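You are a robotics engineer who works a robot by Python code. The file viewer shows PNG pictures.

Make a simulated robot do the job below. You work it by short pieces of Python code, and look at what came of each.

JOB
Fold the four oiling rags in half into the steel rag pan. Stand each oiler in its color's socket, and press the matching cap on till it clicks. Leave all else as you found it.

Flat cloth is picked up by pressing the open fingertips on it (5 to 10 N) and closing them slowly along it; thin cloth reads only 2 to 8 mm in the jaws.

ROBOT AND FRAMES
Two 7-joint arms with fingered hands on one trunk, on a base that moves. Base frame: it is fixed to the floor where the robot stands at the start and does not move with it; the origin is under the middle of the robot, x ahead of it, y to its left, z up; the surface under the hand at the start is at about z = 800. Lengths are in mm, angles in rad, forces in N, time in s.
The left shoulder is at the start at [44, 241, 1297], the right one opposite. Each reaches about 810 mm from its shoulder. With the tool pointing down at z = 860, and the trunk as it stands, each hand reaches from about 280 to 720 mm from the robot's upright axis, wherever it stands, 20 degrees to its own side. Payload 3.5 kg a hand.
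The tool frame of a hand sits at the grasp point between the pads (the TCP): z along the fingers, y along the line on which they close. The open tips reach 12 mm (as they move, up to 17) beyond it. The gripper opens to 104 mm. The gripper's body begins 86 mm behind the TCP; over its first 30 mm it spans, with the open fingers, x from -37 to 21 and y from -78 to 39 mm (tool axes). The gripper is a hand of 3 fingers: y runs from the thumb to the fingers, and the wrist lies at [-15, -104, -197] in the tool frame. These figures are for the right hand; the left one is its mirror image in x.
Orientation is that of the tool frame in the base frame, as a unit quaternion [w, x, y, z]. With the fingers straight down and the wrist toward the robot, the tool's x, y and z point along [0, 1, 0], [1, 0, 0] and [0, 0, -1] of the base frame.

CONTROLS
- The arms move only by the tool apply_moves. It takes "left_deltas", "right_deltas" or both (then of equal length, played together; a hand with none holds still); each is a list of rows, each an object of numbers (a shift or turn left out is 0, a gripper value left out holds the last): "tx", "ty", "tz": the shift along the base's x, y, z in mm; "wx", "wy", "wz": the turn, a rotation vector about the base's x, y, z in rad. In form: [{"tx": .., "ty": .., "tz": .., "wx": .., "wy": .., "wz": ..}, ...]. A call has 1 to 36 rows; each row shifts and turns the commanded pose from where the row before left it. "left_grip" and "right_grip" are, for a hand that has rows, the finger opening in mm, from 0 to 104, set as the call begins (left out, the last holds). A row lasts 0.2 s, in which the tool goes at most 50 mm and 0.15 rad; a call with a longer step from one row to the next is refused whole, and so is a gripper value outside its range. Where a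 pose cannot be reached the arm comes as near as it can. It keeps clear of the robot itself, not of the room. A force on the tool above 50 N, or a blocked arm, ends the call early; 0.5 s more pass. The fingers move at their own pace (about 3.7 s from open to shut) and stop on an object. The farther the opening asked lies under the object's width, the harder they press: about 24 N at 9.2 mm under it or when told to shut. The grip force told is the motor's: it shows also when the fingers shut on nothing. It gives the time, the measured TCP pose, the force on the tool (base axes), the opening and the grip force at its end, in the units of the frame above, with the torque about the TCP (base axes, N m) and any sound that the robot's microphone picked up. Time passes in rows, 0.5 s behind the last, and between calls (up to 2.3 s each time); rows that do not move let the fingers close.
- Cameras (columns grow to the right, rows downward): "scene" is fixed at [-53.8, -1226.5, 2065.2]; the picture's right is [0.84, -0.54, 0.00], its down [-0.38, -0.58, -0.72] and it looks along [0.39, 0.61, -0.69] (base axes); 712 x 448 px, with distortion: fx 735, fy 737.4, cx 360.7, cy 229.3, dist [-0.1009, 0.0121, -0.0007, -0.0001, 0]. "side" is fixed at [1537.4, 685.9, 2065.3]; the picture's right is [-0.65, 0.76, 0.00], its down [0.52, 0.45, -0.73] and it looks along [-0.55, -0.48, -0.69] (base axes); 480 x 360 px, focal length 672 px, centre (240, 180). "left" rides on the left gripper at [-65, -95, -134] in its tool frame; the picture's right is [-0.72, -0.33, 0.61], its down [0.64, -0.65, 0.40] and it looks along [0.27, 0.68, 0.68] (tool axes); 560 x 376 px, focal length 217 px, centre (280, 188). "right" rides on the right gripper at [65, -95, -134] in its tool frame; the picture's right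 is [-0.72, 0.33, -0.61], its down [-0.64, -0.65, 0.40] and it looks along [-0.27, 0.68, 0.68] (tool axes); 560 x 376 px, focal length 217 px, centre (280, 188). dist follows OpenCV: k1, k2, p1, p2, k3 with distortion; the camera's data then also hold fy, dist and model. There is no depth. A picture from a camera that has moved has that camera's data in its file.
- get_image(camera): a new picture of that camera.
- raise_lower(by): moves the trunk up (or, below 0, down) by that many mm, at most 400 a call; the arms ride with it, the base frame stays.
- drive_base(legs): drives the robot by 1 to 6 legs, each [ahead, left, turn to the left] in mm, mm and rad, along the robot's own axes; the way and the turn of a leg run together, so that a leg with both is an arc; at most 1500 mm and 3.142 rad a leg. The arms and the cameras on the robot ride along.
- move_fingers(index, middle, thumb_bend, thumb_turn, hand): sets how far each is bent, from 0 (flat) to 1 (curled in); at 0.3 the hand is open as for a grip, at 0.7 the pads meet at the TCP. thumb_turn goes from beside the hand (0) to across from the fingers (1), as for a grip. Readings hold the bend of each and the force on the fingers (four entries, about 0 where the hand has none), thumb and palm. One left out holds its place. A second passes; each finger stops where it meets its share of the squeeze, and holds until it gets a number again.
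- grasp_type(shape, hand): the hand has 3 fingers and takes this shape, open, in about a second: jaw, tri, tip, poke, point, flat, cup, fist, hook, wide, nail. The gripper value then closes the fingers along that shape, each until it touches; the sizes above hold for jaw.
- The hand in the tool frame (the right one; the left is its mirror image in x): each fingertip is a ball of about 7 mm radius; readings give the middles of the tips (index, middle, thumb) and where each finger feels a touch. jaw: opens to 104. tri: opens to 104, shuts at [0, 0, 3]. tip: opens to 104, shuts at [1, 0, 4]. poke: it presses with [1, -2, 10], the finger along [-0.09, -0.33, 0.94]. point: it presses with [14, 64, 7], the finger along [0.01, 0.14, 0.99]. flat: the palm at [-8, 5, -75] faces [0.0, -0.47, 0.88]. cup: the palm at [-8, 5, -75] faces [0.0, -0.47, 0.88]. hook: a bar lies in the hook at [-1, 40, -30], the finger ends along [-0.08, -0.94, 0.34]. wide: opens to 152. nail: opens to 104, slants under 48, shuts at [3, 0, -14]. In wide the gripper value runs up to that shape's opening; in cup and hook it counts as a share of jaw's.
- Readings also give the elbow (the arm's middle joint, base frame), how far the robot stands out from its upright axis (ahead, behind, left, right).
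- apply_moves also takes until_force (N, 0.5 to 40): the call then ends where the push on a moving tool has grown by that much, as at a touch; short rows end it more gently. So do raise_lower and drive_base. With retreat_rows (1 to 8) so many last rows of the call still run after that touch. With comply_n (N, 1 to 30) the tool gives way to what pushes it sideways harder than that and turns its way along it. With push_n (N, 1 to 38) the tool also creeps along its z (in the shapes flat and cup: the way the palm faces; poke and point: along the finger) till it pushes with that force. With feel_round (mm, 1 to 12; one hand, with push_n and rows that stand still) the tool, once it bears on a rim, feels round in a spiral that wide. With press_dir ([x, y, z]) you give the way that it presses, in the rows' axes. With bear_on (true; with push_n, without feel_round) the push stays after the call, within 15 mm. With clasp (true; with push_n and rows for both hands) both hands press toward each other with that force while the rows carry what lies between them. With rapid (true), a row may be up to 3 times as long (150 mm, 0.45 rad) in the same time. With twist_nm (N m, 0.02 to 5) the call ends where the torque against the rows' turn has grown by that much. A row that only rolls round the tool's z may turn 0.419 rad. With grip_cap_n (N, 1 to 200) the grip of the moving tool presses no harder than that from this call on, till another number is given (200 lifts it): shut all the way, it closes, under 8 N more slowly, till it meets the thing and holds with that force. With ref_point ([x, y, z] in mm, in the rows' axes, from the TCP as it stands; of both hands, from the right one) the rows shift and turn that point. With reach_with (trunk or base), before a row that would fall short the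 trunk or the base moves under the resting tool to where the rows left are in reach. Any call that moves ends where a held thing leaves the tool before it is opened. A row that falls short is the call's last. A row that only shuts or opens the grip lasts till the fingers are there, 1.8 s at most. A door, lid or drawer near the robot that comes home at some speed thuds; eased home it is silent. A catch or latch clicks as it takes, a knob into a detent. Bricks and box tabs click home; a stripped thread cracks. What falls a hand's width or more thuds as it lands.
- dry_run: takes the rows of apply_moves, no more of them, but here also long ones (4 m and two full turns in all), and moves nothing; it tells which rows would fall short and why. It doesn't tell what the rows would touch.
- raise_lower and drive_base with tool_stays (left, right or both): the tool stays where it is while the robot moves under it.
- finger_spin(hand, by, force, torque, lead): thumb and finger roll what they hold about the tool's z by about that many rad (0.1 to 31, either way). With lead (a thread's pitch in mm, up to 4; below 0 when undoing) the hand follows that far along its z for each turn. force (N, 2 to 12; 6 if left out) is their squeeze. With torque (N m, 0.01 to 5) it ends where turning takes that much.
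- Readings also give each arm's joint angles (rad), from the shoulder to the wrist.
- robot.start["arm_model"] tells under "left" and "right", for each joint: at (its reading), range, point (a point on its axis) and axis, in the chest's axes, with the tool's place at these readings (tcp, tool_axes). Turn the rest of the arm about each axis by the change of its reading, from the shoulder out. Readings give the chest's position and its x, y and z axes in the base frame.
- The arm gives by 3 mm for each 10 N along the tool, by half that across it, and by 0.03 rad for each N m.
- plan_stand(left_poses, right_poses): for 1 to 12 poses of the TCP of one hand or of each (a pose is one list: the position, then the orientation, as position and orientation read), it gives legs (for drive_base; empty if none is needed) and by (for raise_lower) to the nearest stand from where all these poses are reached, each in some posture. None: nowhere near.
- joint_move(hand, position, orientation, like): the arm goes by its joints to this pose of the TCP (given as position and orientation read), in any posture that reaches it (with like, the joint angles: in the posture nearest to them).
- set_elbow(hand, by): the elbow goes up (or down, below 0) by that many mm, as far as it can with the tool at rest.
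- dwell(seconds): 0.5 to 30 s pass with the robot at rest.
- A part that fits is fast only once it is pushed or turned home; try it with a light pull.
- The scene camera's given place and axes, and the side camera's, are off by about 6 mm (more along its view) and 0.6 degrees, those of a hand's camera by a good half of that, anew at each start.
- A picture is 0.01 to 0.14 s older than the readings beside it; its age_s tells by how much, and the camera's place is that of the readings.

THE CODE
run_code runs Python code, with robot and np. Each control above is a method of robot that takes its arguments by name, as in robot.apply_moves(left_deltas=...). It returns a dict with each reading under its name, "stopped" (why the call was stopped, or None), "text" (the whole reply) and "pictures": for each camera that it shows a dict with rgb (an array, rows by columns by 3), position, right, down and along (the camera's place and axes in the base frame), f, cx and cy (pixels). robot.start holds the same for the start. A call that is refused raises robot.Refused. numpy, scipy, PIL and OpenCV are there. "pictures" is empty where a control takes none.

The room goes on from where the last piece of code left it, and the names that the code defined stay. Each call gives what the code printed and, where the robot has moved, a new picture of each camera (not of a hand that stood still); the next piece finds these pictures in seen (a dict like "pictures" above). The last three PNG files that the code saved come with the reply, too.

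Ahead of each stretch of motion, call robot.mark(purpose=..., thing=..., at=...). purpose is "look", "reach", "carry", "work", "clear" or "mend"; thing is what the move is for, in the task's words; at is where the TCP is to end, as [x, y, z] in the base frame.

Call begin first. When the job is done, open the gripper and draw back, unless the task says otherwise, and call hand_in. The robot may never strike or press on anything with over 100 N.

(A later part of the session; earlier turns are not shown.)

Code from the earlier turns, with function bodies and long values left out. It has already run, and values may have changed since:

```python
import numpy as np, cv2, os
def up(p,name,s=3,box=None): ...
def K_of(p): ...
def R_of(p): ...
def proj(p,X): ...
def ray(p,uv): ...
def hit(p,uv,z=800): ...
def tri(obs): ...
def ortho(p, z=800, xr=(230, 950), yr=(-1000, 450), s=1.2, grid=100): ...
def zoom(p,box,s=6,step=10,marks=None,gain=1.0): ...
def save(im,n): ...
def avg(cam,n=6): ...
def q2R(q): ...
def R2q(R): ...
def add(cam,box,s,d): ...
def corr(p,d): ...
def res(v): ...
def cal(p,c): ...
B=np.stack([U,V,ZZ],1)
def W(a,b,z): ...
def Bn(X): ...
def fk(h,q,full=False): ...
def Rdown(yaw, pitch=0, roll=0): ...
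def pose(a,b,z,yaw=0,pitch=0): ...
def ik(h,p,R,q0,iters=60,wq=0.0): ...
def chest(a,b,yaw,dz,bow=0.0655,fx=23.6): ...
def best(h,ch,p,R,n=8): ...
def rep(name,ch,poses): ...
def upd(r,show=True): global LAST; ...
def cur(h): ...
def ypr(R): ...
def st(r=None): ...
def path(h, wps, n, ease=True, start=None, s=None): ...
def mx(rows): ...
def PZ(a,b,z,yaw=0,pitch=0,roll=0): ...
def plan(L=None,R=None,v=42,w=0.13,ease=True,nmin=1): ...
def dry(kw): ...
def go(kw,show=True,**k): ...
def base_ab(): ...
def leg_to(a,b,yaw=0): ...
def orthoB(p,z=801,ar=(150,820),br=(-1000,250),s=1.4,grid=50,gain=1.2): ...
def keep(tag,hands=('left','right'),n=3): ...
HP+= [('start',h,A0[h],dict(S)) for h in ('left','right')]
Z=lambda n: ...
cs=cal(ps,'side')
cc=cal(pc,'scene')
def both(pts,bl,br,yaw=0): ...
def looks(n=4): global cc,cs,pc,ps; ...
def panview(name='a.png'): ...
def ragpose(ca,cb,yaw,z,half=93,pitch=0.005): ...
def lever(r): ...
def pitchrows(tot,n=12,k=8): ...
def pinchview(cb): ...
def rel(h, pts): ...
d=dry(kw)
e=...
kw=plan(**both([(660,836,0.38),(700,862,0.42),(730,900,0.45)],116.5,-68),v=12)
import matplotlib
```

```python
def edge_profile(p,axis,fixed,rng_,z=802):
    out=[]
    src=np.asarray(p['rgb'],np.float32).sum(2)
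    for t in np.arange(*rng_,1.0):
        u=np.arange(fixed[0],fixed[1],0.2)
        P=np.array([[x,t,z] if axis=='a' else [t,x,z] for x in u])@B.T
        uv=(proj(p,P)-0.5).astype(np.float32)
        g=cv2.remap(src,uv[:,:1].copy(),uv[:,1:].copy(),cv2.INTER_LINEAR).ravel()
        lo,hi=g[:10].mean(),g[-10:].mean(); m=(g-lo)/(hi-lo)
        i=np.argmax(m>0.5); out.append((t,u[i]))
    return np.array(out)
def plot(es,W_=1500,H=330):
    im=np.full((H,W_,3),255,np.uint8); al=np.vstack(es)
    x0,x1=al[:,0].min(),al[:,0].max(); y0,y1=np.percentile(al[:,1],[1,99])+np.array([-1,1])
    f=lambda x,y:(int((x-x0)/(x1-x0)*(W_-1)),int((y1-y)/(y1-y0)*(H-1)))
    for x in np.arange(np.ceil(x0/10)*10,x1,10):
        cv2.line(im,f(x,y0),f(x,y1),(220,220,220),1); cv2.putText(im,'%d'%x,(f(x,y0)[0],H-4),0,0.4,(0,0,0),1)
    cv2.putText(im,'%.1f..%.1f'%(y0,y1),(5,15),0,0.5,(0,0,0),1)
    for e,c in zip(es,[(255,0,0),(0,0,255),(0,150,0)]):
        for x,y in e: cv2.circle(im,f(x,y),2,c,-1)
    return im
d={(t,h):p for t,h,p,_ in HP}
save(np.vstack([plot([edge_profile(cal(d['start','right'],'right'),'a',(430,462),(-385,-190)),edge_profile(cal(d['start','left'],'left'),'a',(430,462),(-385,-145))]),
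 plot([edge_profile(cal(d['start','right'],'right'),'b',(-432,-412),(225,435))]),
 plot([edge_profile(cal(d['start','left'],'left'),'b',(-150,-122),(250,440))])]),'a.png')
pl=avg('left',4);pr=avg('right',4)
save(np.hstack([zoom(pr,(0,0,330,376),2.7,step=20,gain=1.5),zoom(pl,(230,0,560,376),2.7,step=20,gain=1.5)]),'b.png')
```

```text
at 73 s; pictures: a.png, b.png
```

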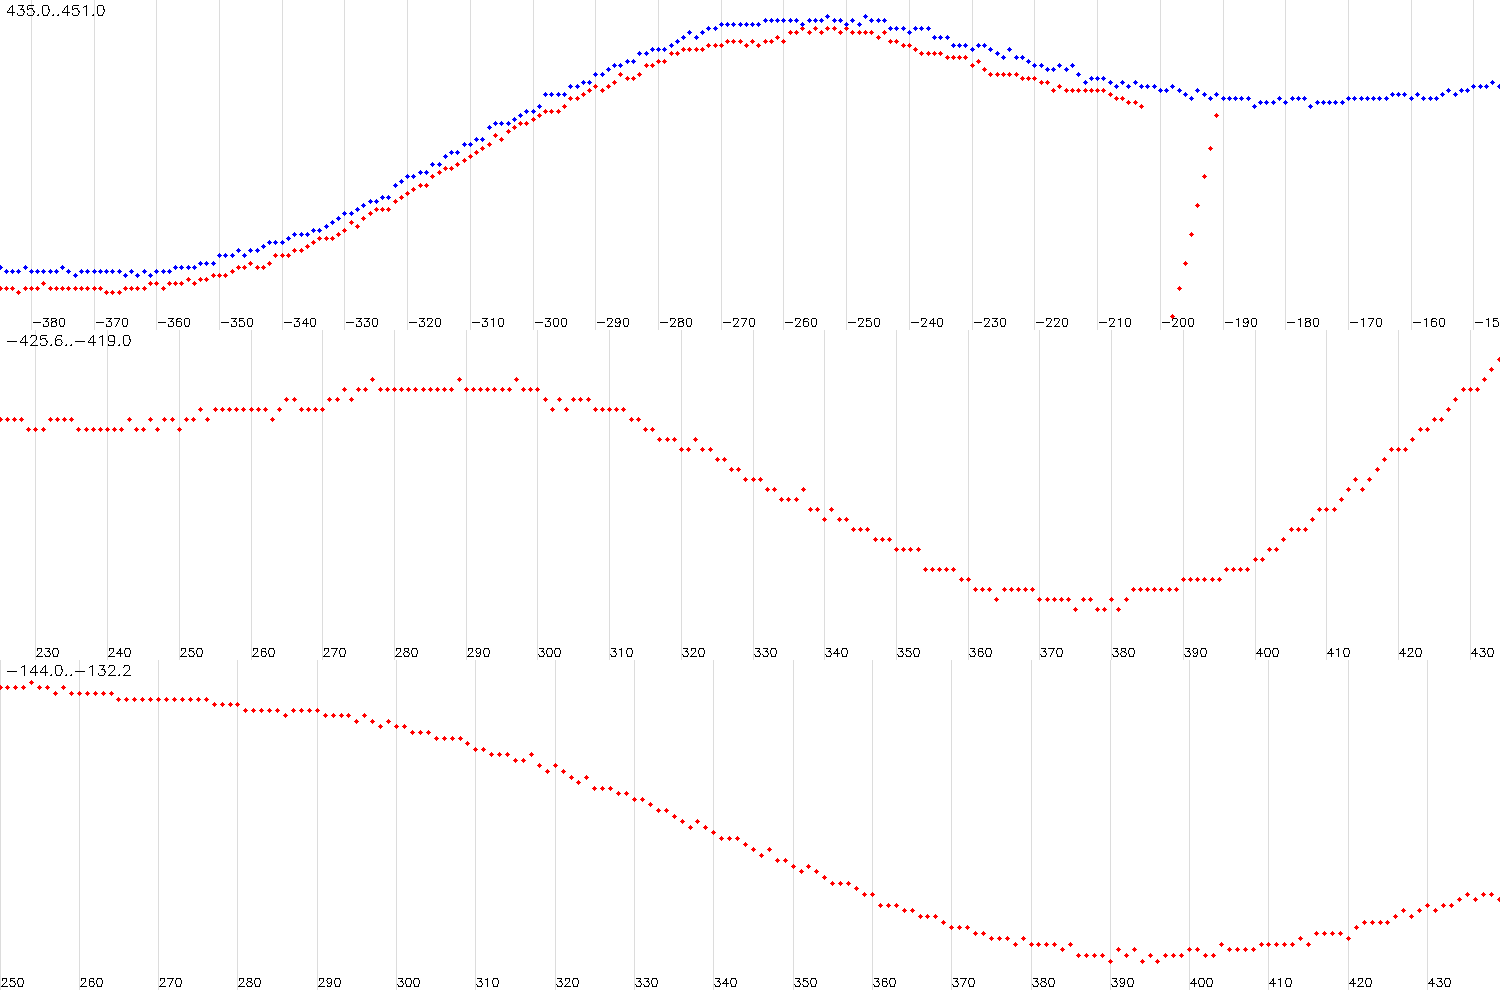

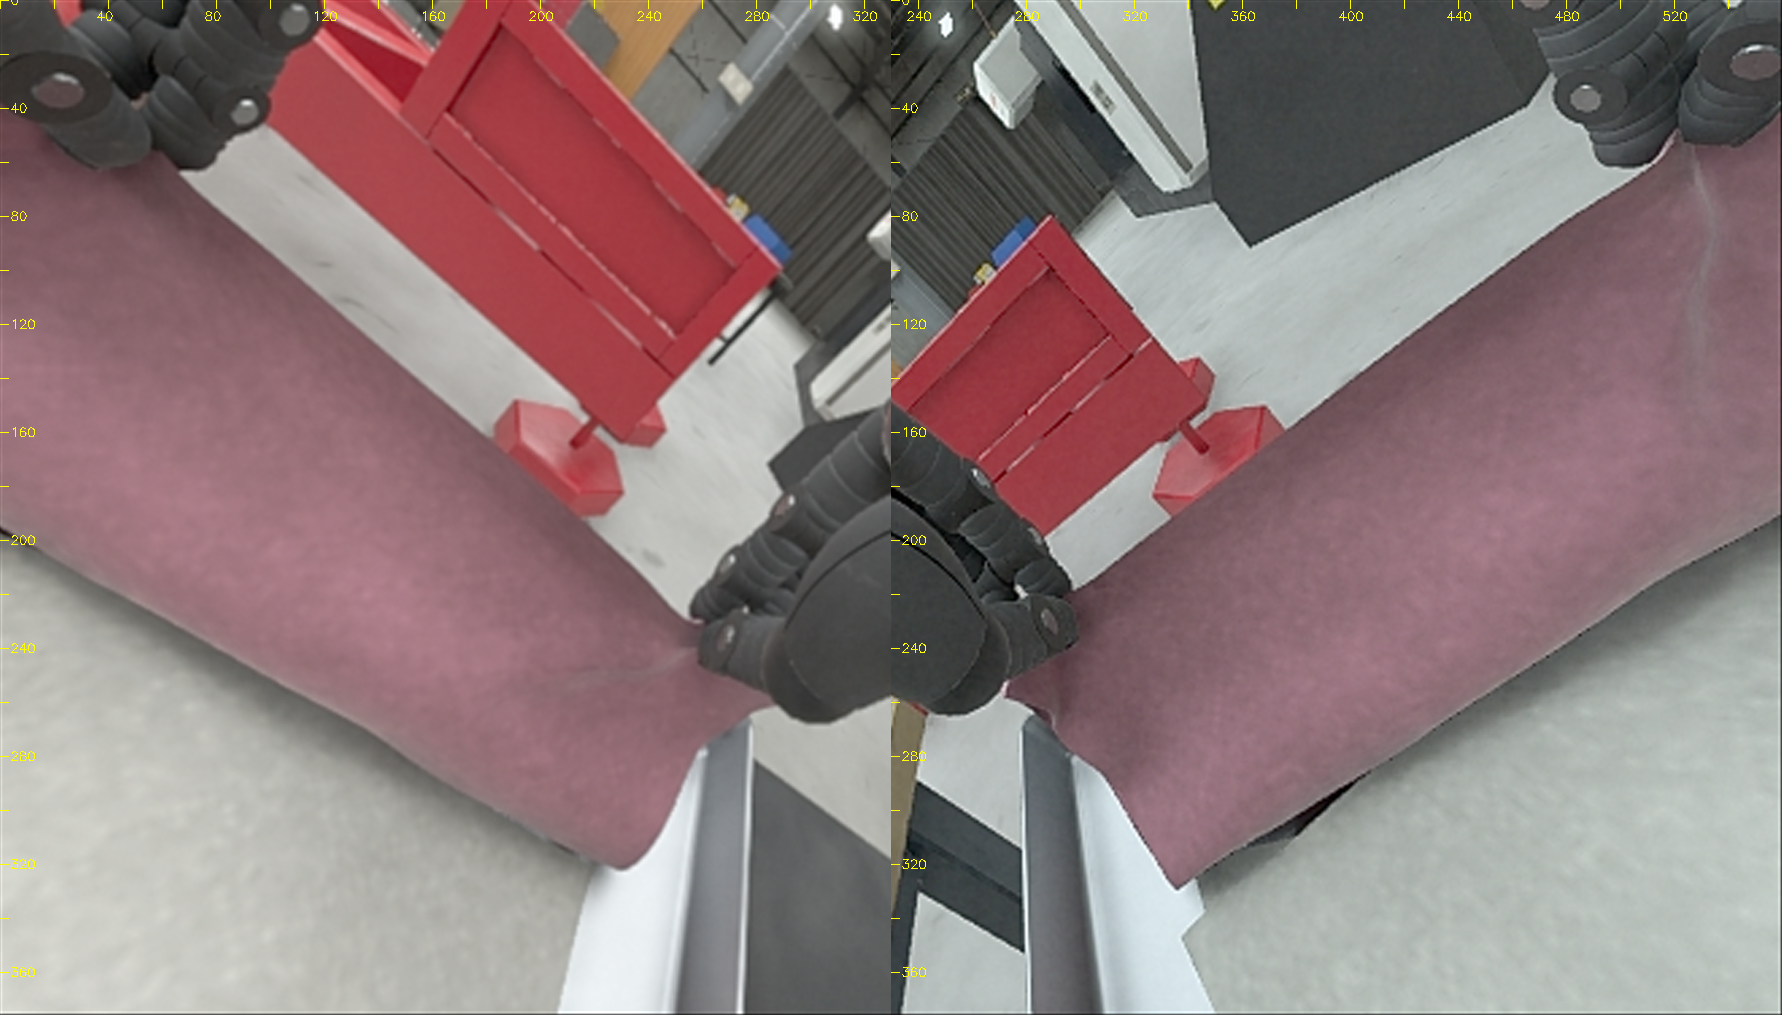

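```python
r=upd(robot.raise_lower(by=100))
kw=plan(**both([(590,988,0.3),(535,968,0.2),(508,953,0.15)],116.5,-68),v=22)
dry(kw); r=go(kw)
panview()
pl=avg('left',3);pr=avg('right',3)
save(np.hstack([zoom(pr,(0,0,330,376),2.7,step=20,gain=1.5),zoom(pl,(230,0,560,376),2.7,step=20,gain=1.5)]),'b.png')
```

```text
t=74.3 stopped=None base [-2.7 -6.1] 0.007 chest z 1298.5
  left [730.3 116.  997.7] ypr [-0.007  0.451  0.004] F [-0. -3.  0.] open 3.4 gf 24.6 ff [0.0, 0.1, 0.1, 0.0, 0.1, 0.0] elb [ 280.  205. 1117.]
  right [730.1 -67.5 998.9] ypr [ 0.001  0.445 -0.008] F [0.6 0.2 0.2] open 0.0 gf 24.5 ff [0.0, 0.0, 0.0, 0.0, 0.0, 0.1] elb [ 289. -183. 1137.]
DRY n=13: every row is in reach
left fingertips at the last pose, as now bent (base frame): [[481.0, 222.0, 952.0], [472.0, 235.0, 953.0], [467.0, 222.0, 954.0]]
right fingertips at the last pose, as now bent (base frame): [[510.0, 49.0, 951.0], [517.0, 34.0, 954.0], [503.0, 39.0, 952.0]]
t=77.5 stopped=None base [-2.8 -6. ] 0.007 chest z 1298.8
  left [508.2 116.9 954.8] ypr [0.003 0.148 0.   ] F [ 0.6 -2.2 -0.6] open 3.4 gf 23.4 ff [0.0, 0.0, 0.1, 0.0, 0.0, 0.1] elb [ 175.  300. 1037.]
  right [507.6 -68.7 954.2] ypr [-0.002  0.156  0.004] F [0.8 1.8 0.3] open 0.0 gf 24.2 ff [0.1, 0.0, 0.0, 0.1, 0.0, 0.0] elb [ 202. -285. 1042.]
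at 78 s; pictures: scene, right, left, side, a.png, b.png
```

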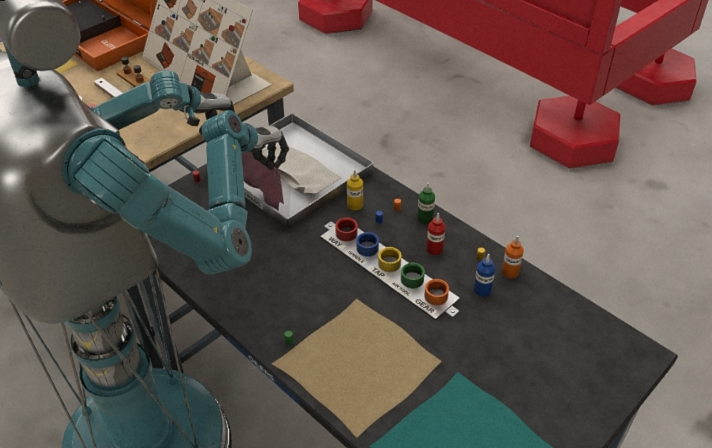

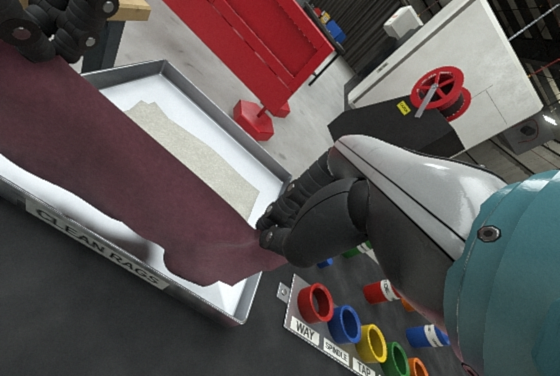

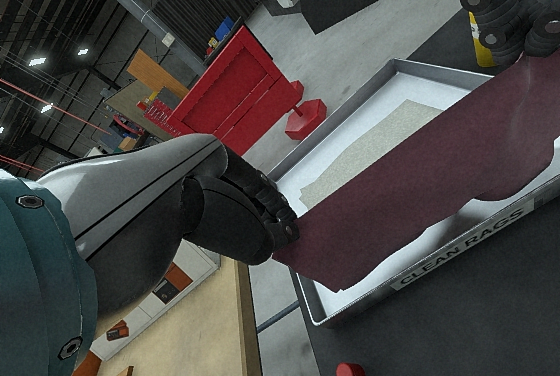

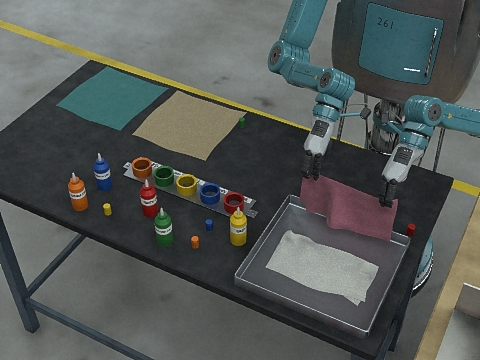

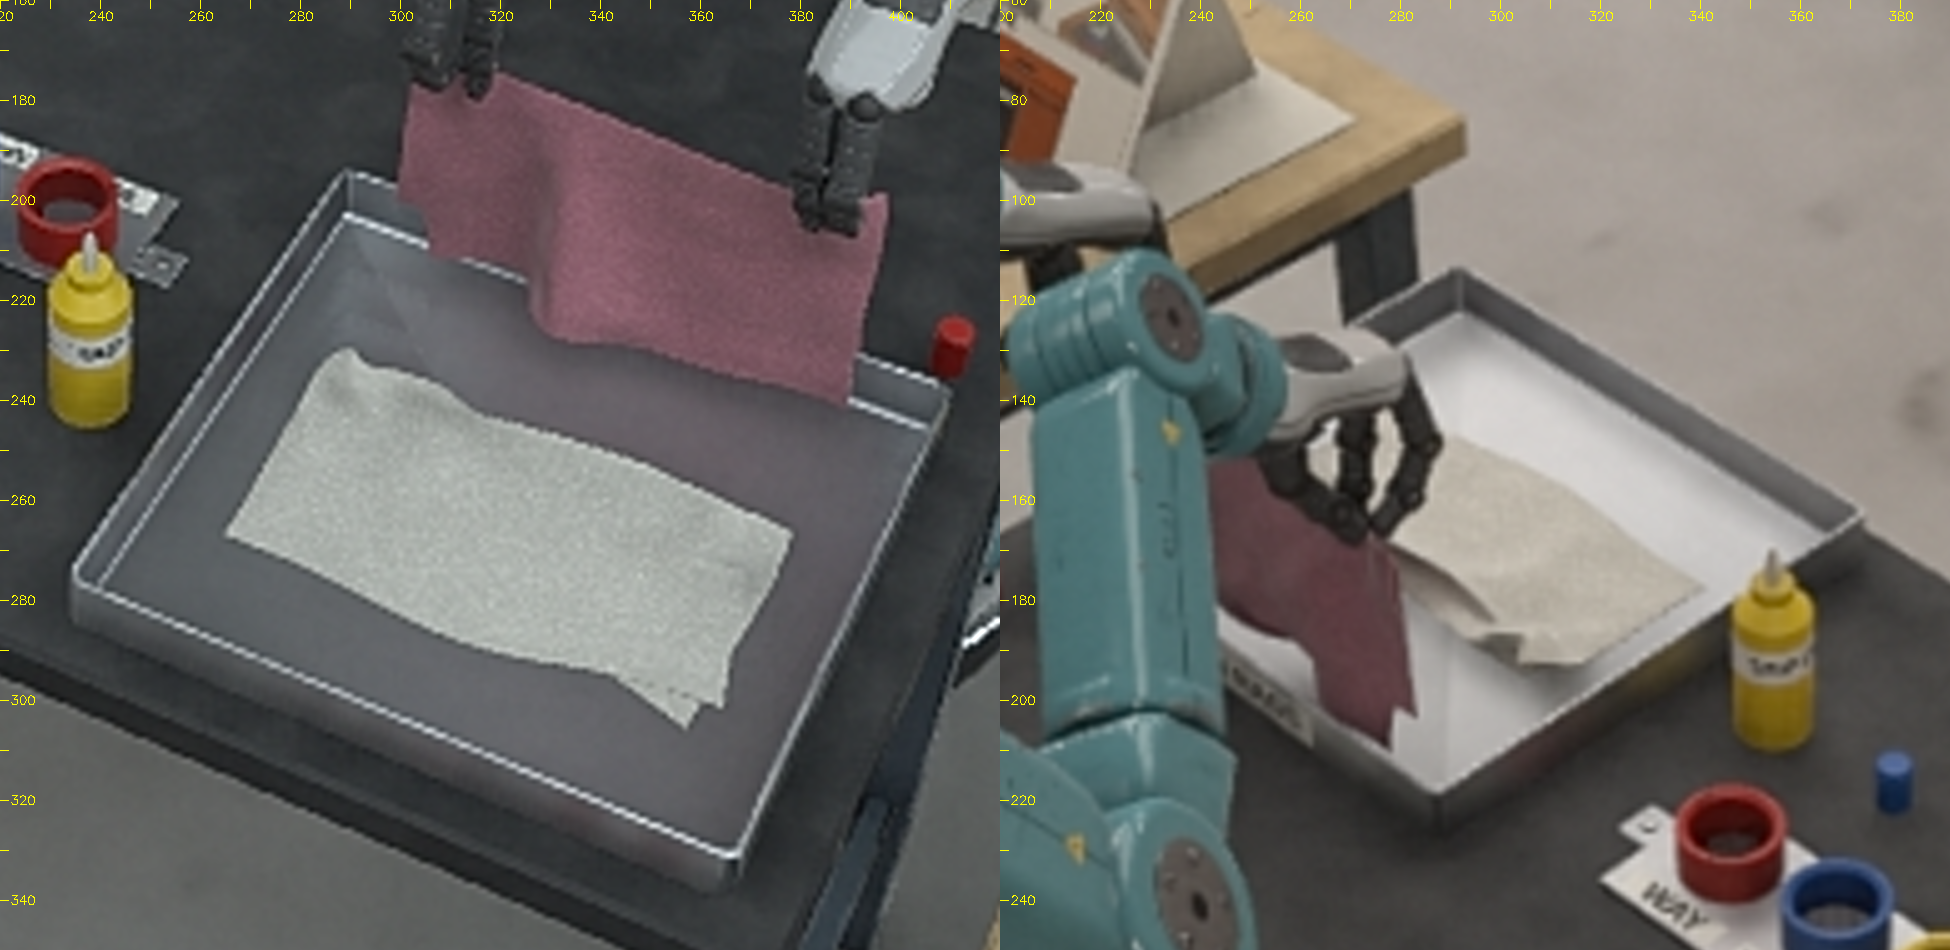

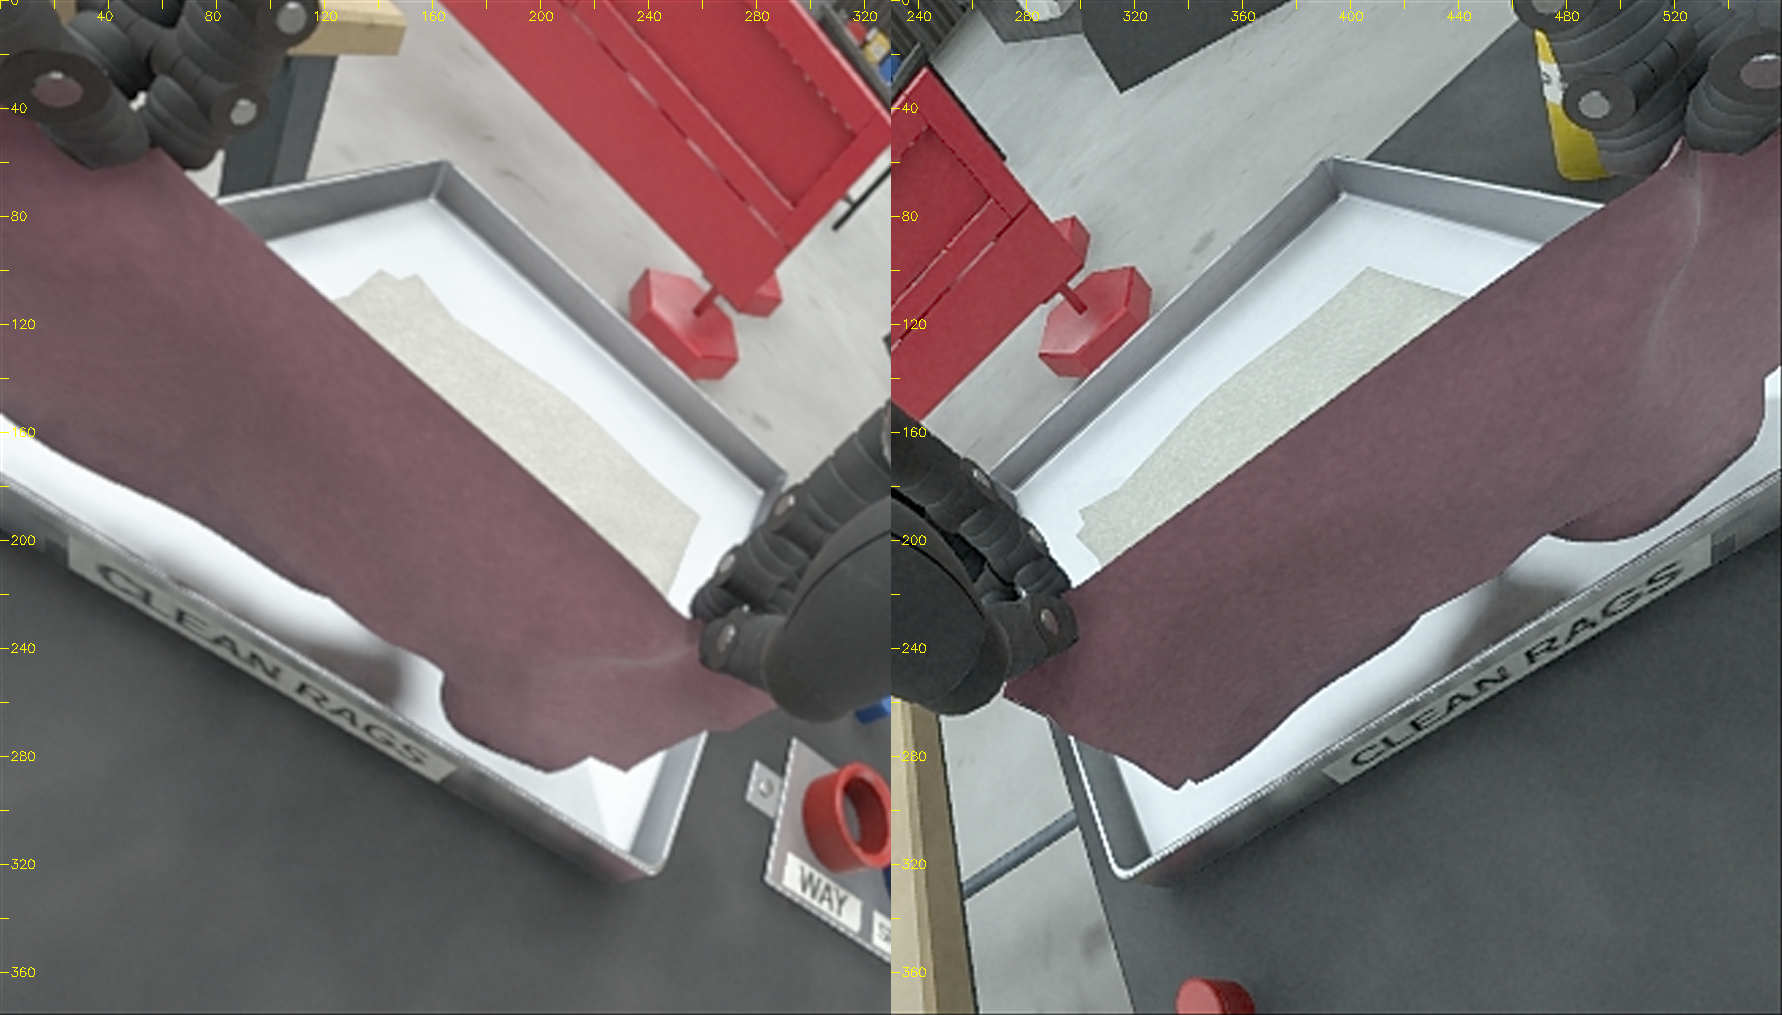

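```python
kw=plan(**both([(512,940,0.12),(538,926,0.08),(528,916,0.05)],116.5,-68),v=9)
r=go(kw)
def handview(name='b.png',g=1.6):
    global pl,pr
    pl=avg('left',3);pr=avg('right',3)
    save(np.hstack([zoom(pr,(0,0,330,376),2.7,step=20,gain=g),zoom(pl,(230,0,560,376),2.7,step=20,gain=g)]),name)
panview();handview()
```

```text
t=80.4 stopped=None base [-2.8 -6.1] 0.007 chest z 1298.6
  left [528.2 116.7 916.1] ypr [-0.003  0.059  0.004] F [-0.3 -1.8 -0.2] open 3.4 gf 24.3 ff [0.0, 0.0, 0.0, 0.0, 0.0, 0.1] elb [ 189.  288. 1042.]
  right [528.3 -68.2 916.1] ypr [ 0.002  0.048 -0.005] F [1.  1.5 0.3] open 0.0 gf 23.8 ff [0.1, 0.0, 0.0, 0.0, 0.0, 0.0] elb [ 218. -273. 1051.]
at 81 s; pictures: scene, right, left, side, a.png, b.png
```

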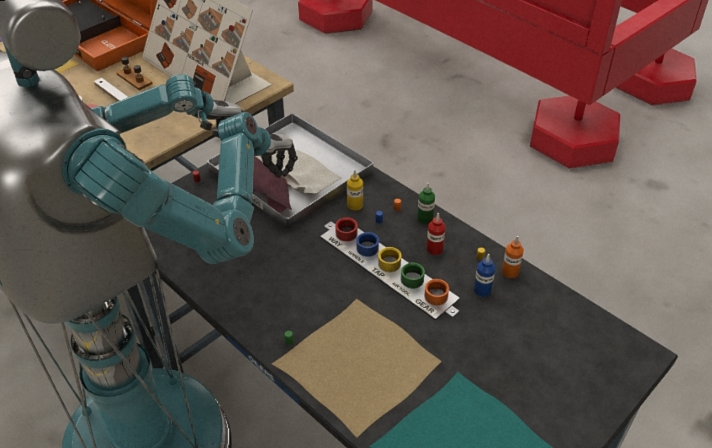

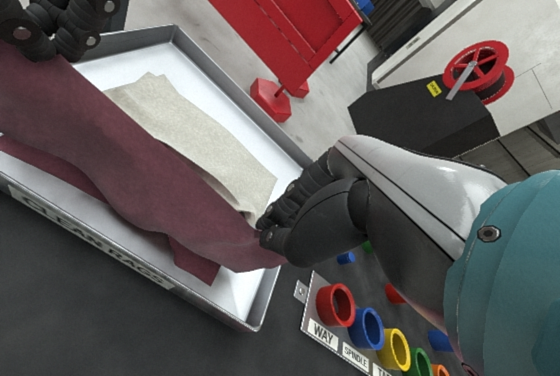

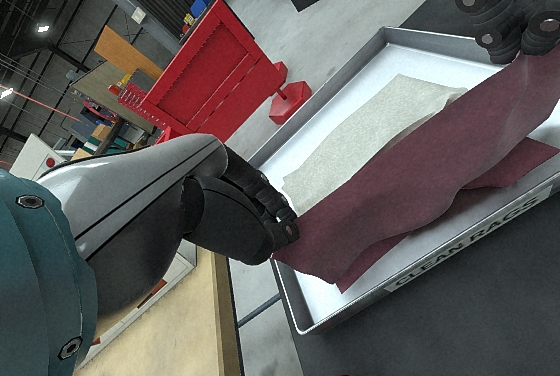

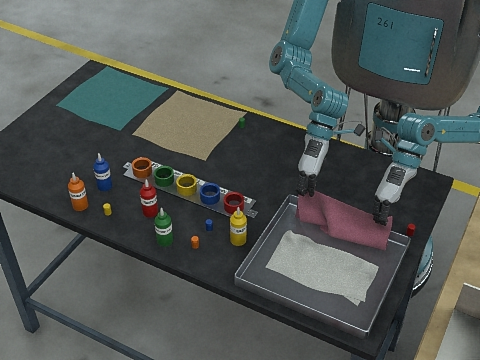

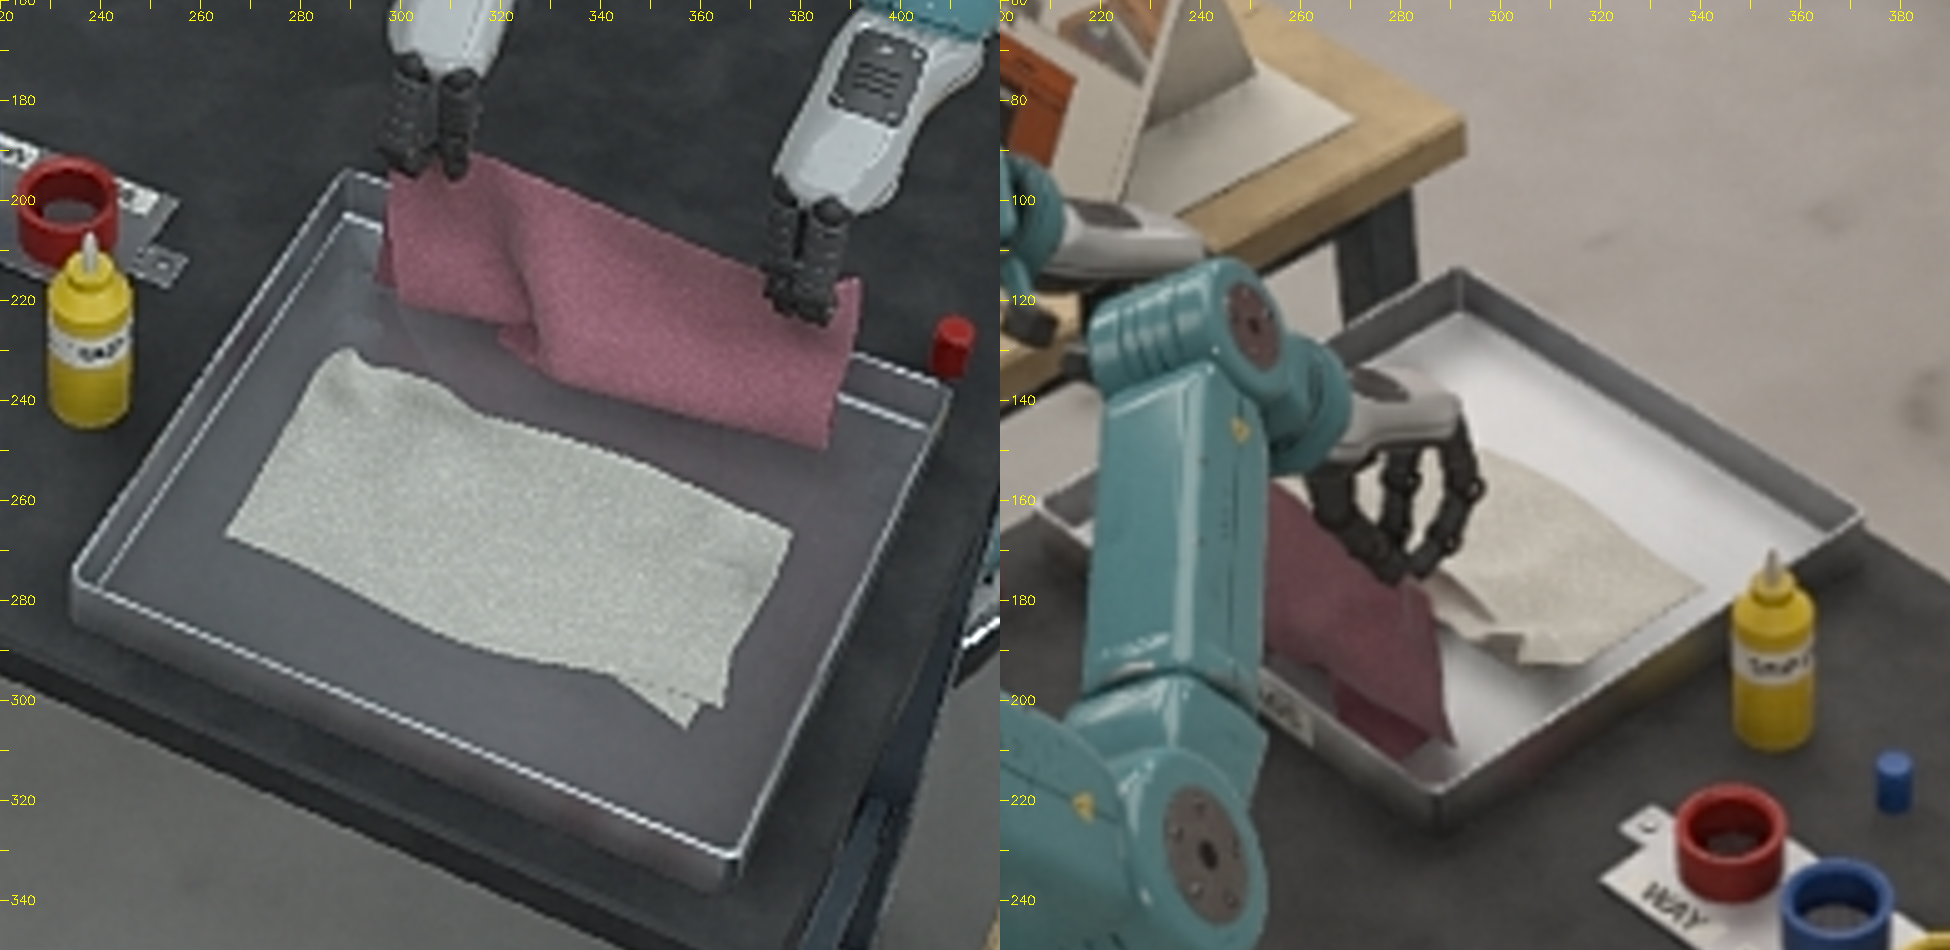

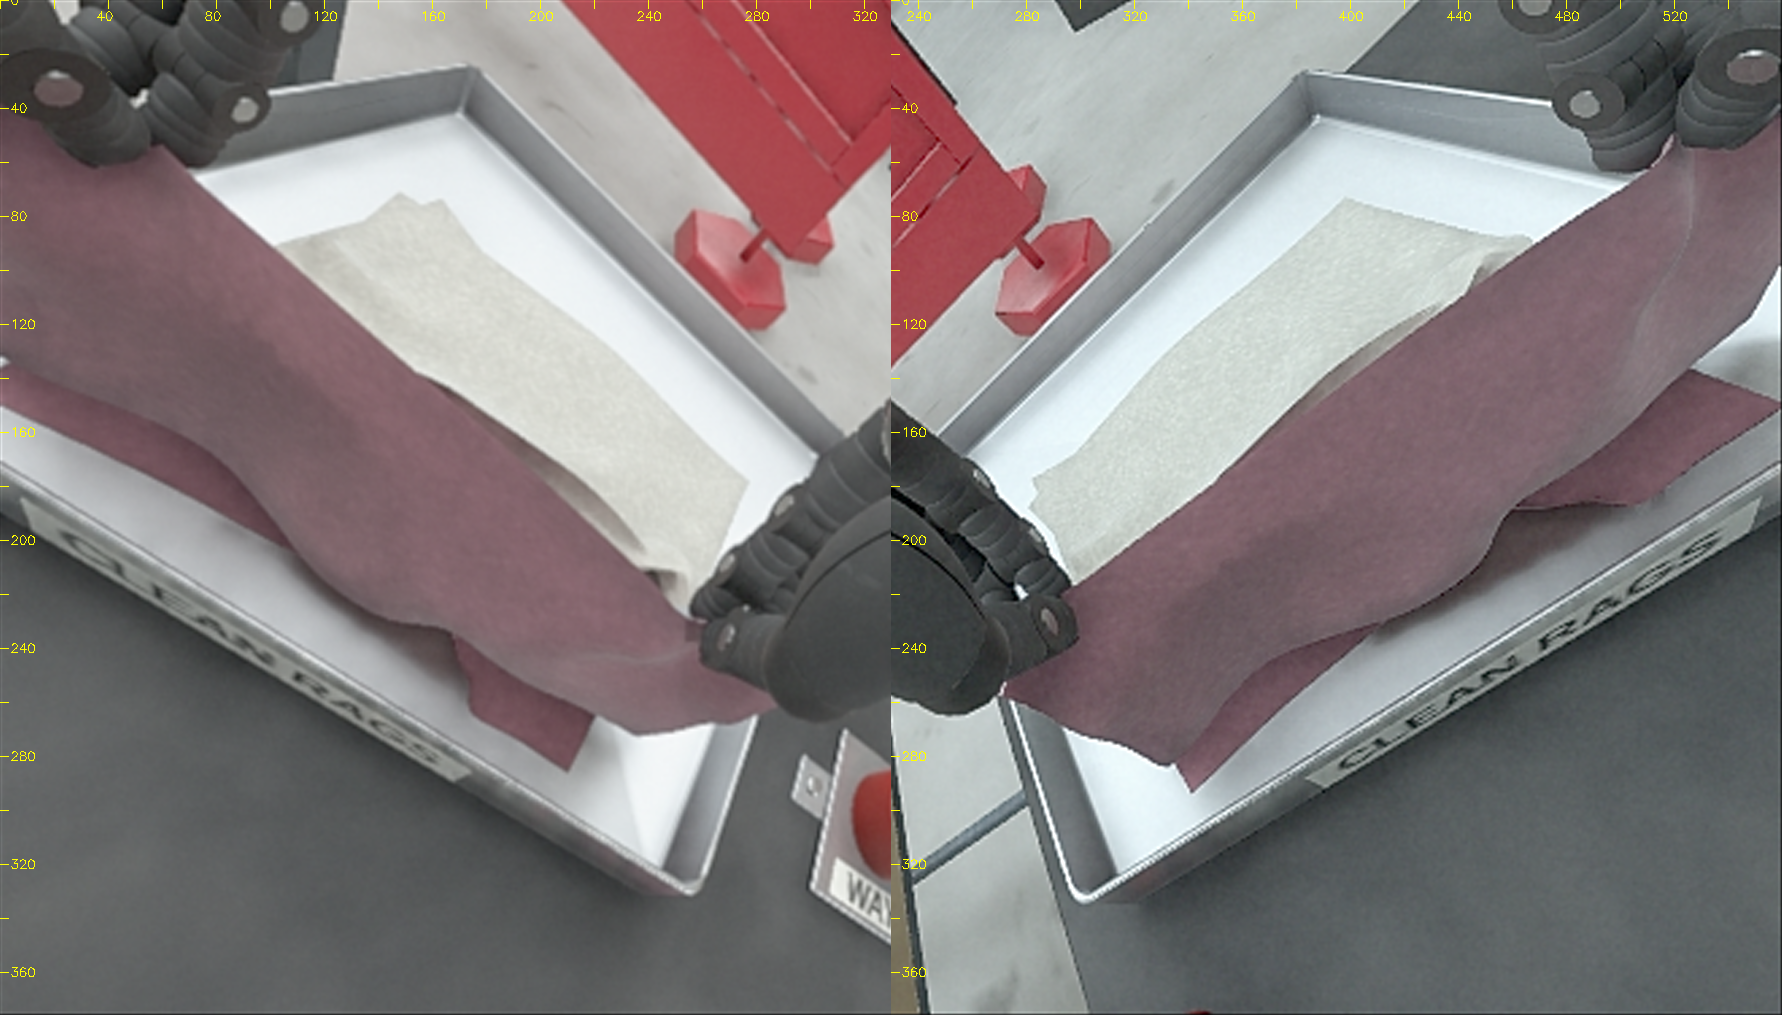

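```python
cl=cal(pl,'left');cr=cal(pr,'right')
save(np.vstack([np.hstack([orthoB(cl,z=805,ar=(460,620),br=(-150,200),s=2.5,gain=1.8,grid=25),orthoB(cr,z=805,ar=(460,620),br=(-150,200),s=2.5,gain=1.8,grid=25)]),zoom(avg('side',8),(290,180,400,255),16,gain=1.5)[:,:1750]]),'a.png')
print(Bn(tri([(cr,(236,272.5)),(cs,(295.5,217))])[0]),Bn(hit(cr,(210.5,286),805)),Bn(hit(cl,(341.5,293.5),805)))
```

```text
[528.12080812 -99.07478566 810.43843268] [502.98234095 -80.9205641  805.        ] [502.95723149 139.51190969 805.        ]
at 81 s; pictures: a.png
```

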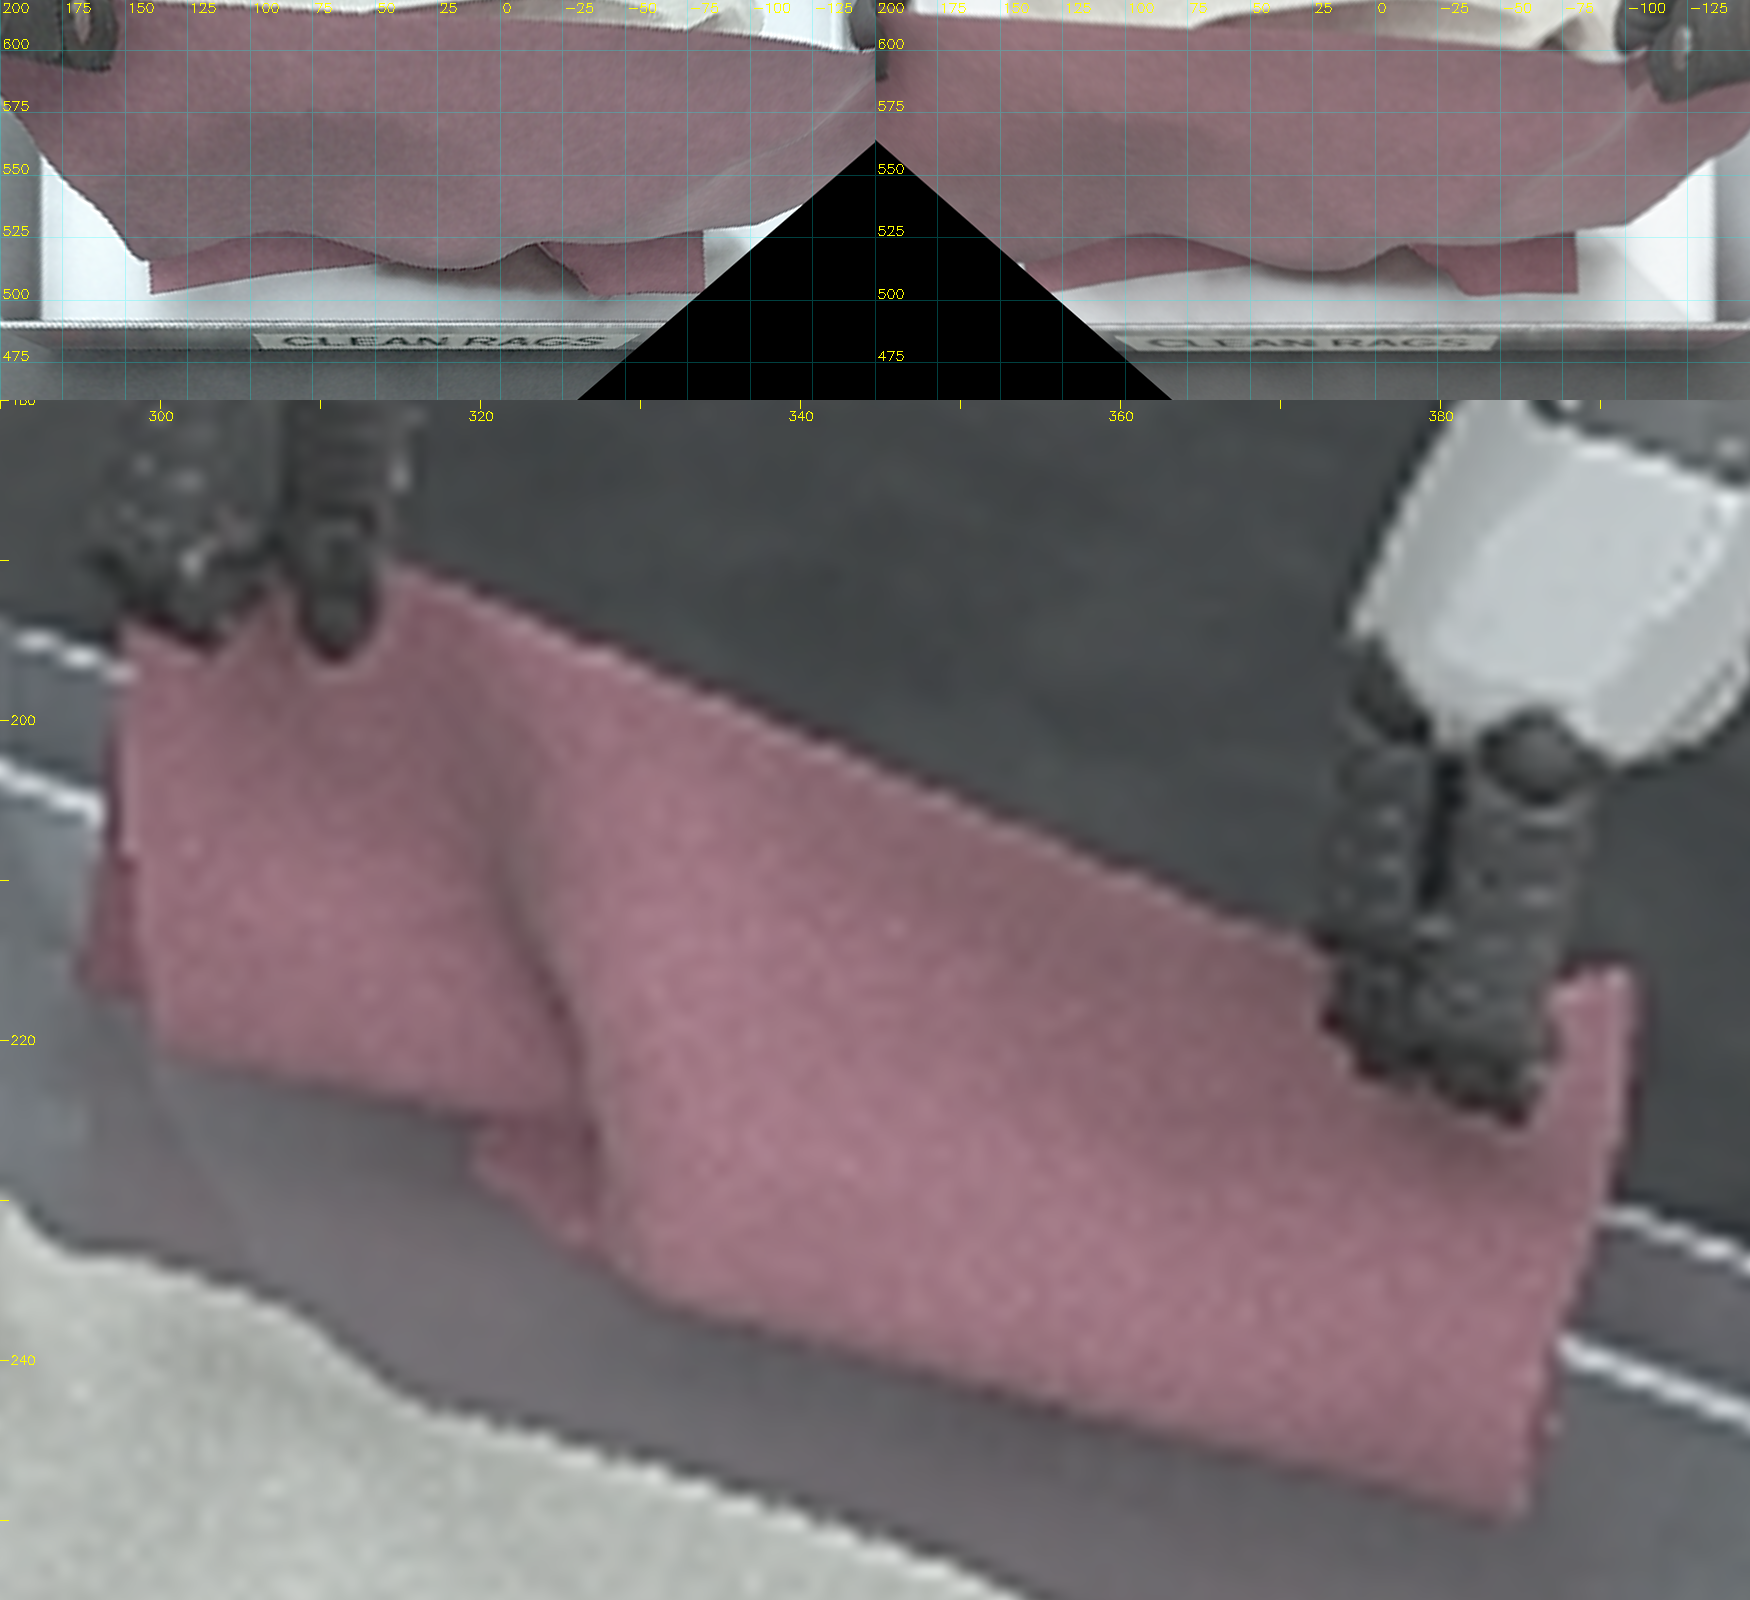

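```python
kw=plan(**both([(505,911,0.03),(505,903,0.02),(524,891,0.0),(548,874,-0.04)],116.5,-68),v=8)
r=go(kw)
panview();pl=avg('left',3);pr=avg('right',3)
cl=cal(pl,'left');cr=cal(pr,'right')
save(np.vstack([np.hstack([orthoB(cl,z=805,ar=(460,620),br=(-150,200),s=2.5,gain=1.8,grid=25),orthoB(cr,z=805,ar=(460,620),br=(-150,200),s=2.5,gain=1.8,grid=25)]),np.hstack([zoom(pr,(0,0,330,376),2.7,step=20,gain=1.6),zoom(pl,(230,0,560,376),2.7,step=20,gain=1.6)])[:,:1750]]),'b.png')
```

```text
t=84.7 stopped=None base [-2.8 -6. ] 0.007 chest z 1298.6
  left [548.2 116.2 874.4] ypr [-0.001 -0.042 -0.003] F [-0.4 -1.5  0.1] open 3.4 gf 23.9 ff [0.0, 0.0, 0.0, 0.0, 0.0, 0.1] elb [ 210.  272. 1052.]
  right [547.7 -67.8 873.8] ypr [ 0.002 -0.047  0.004] F [-0.1  1.3  0.2] open 0.0 gf 24.2 ff [0.1, 0.1, 0.0, 0.0, 0.0, 0.0] elb [ 231. -255. 1060.]
at 85 s; pictures: scene, right, left, side, a.png, b.png
```

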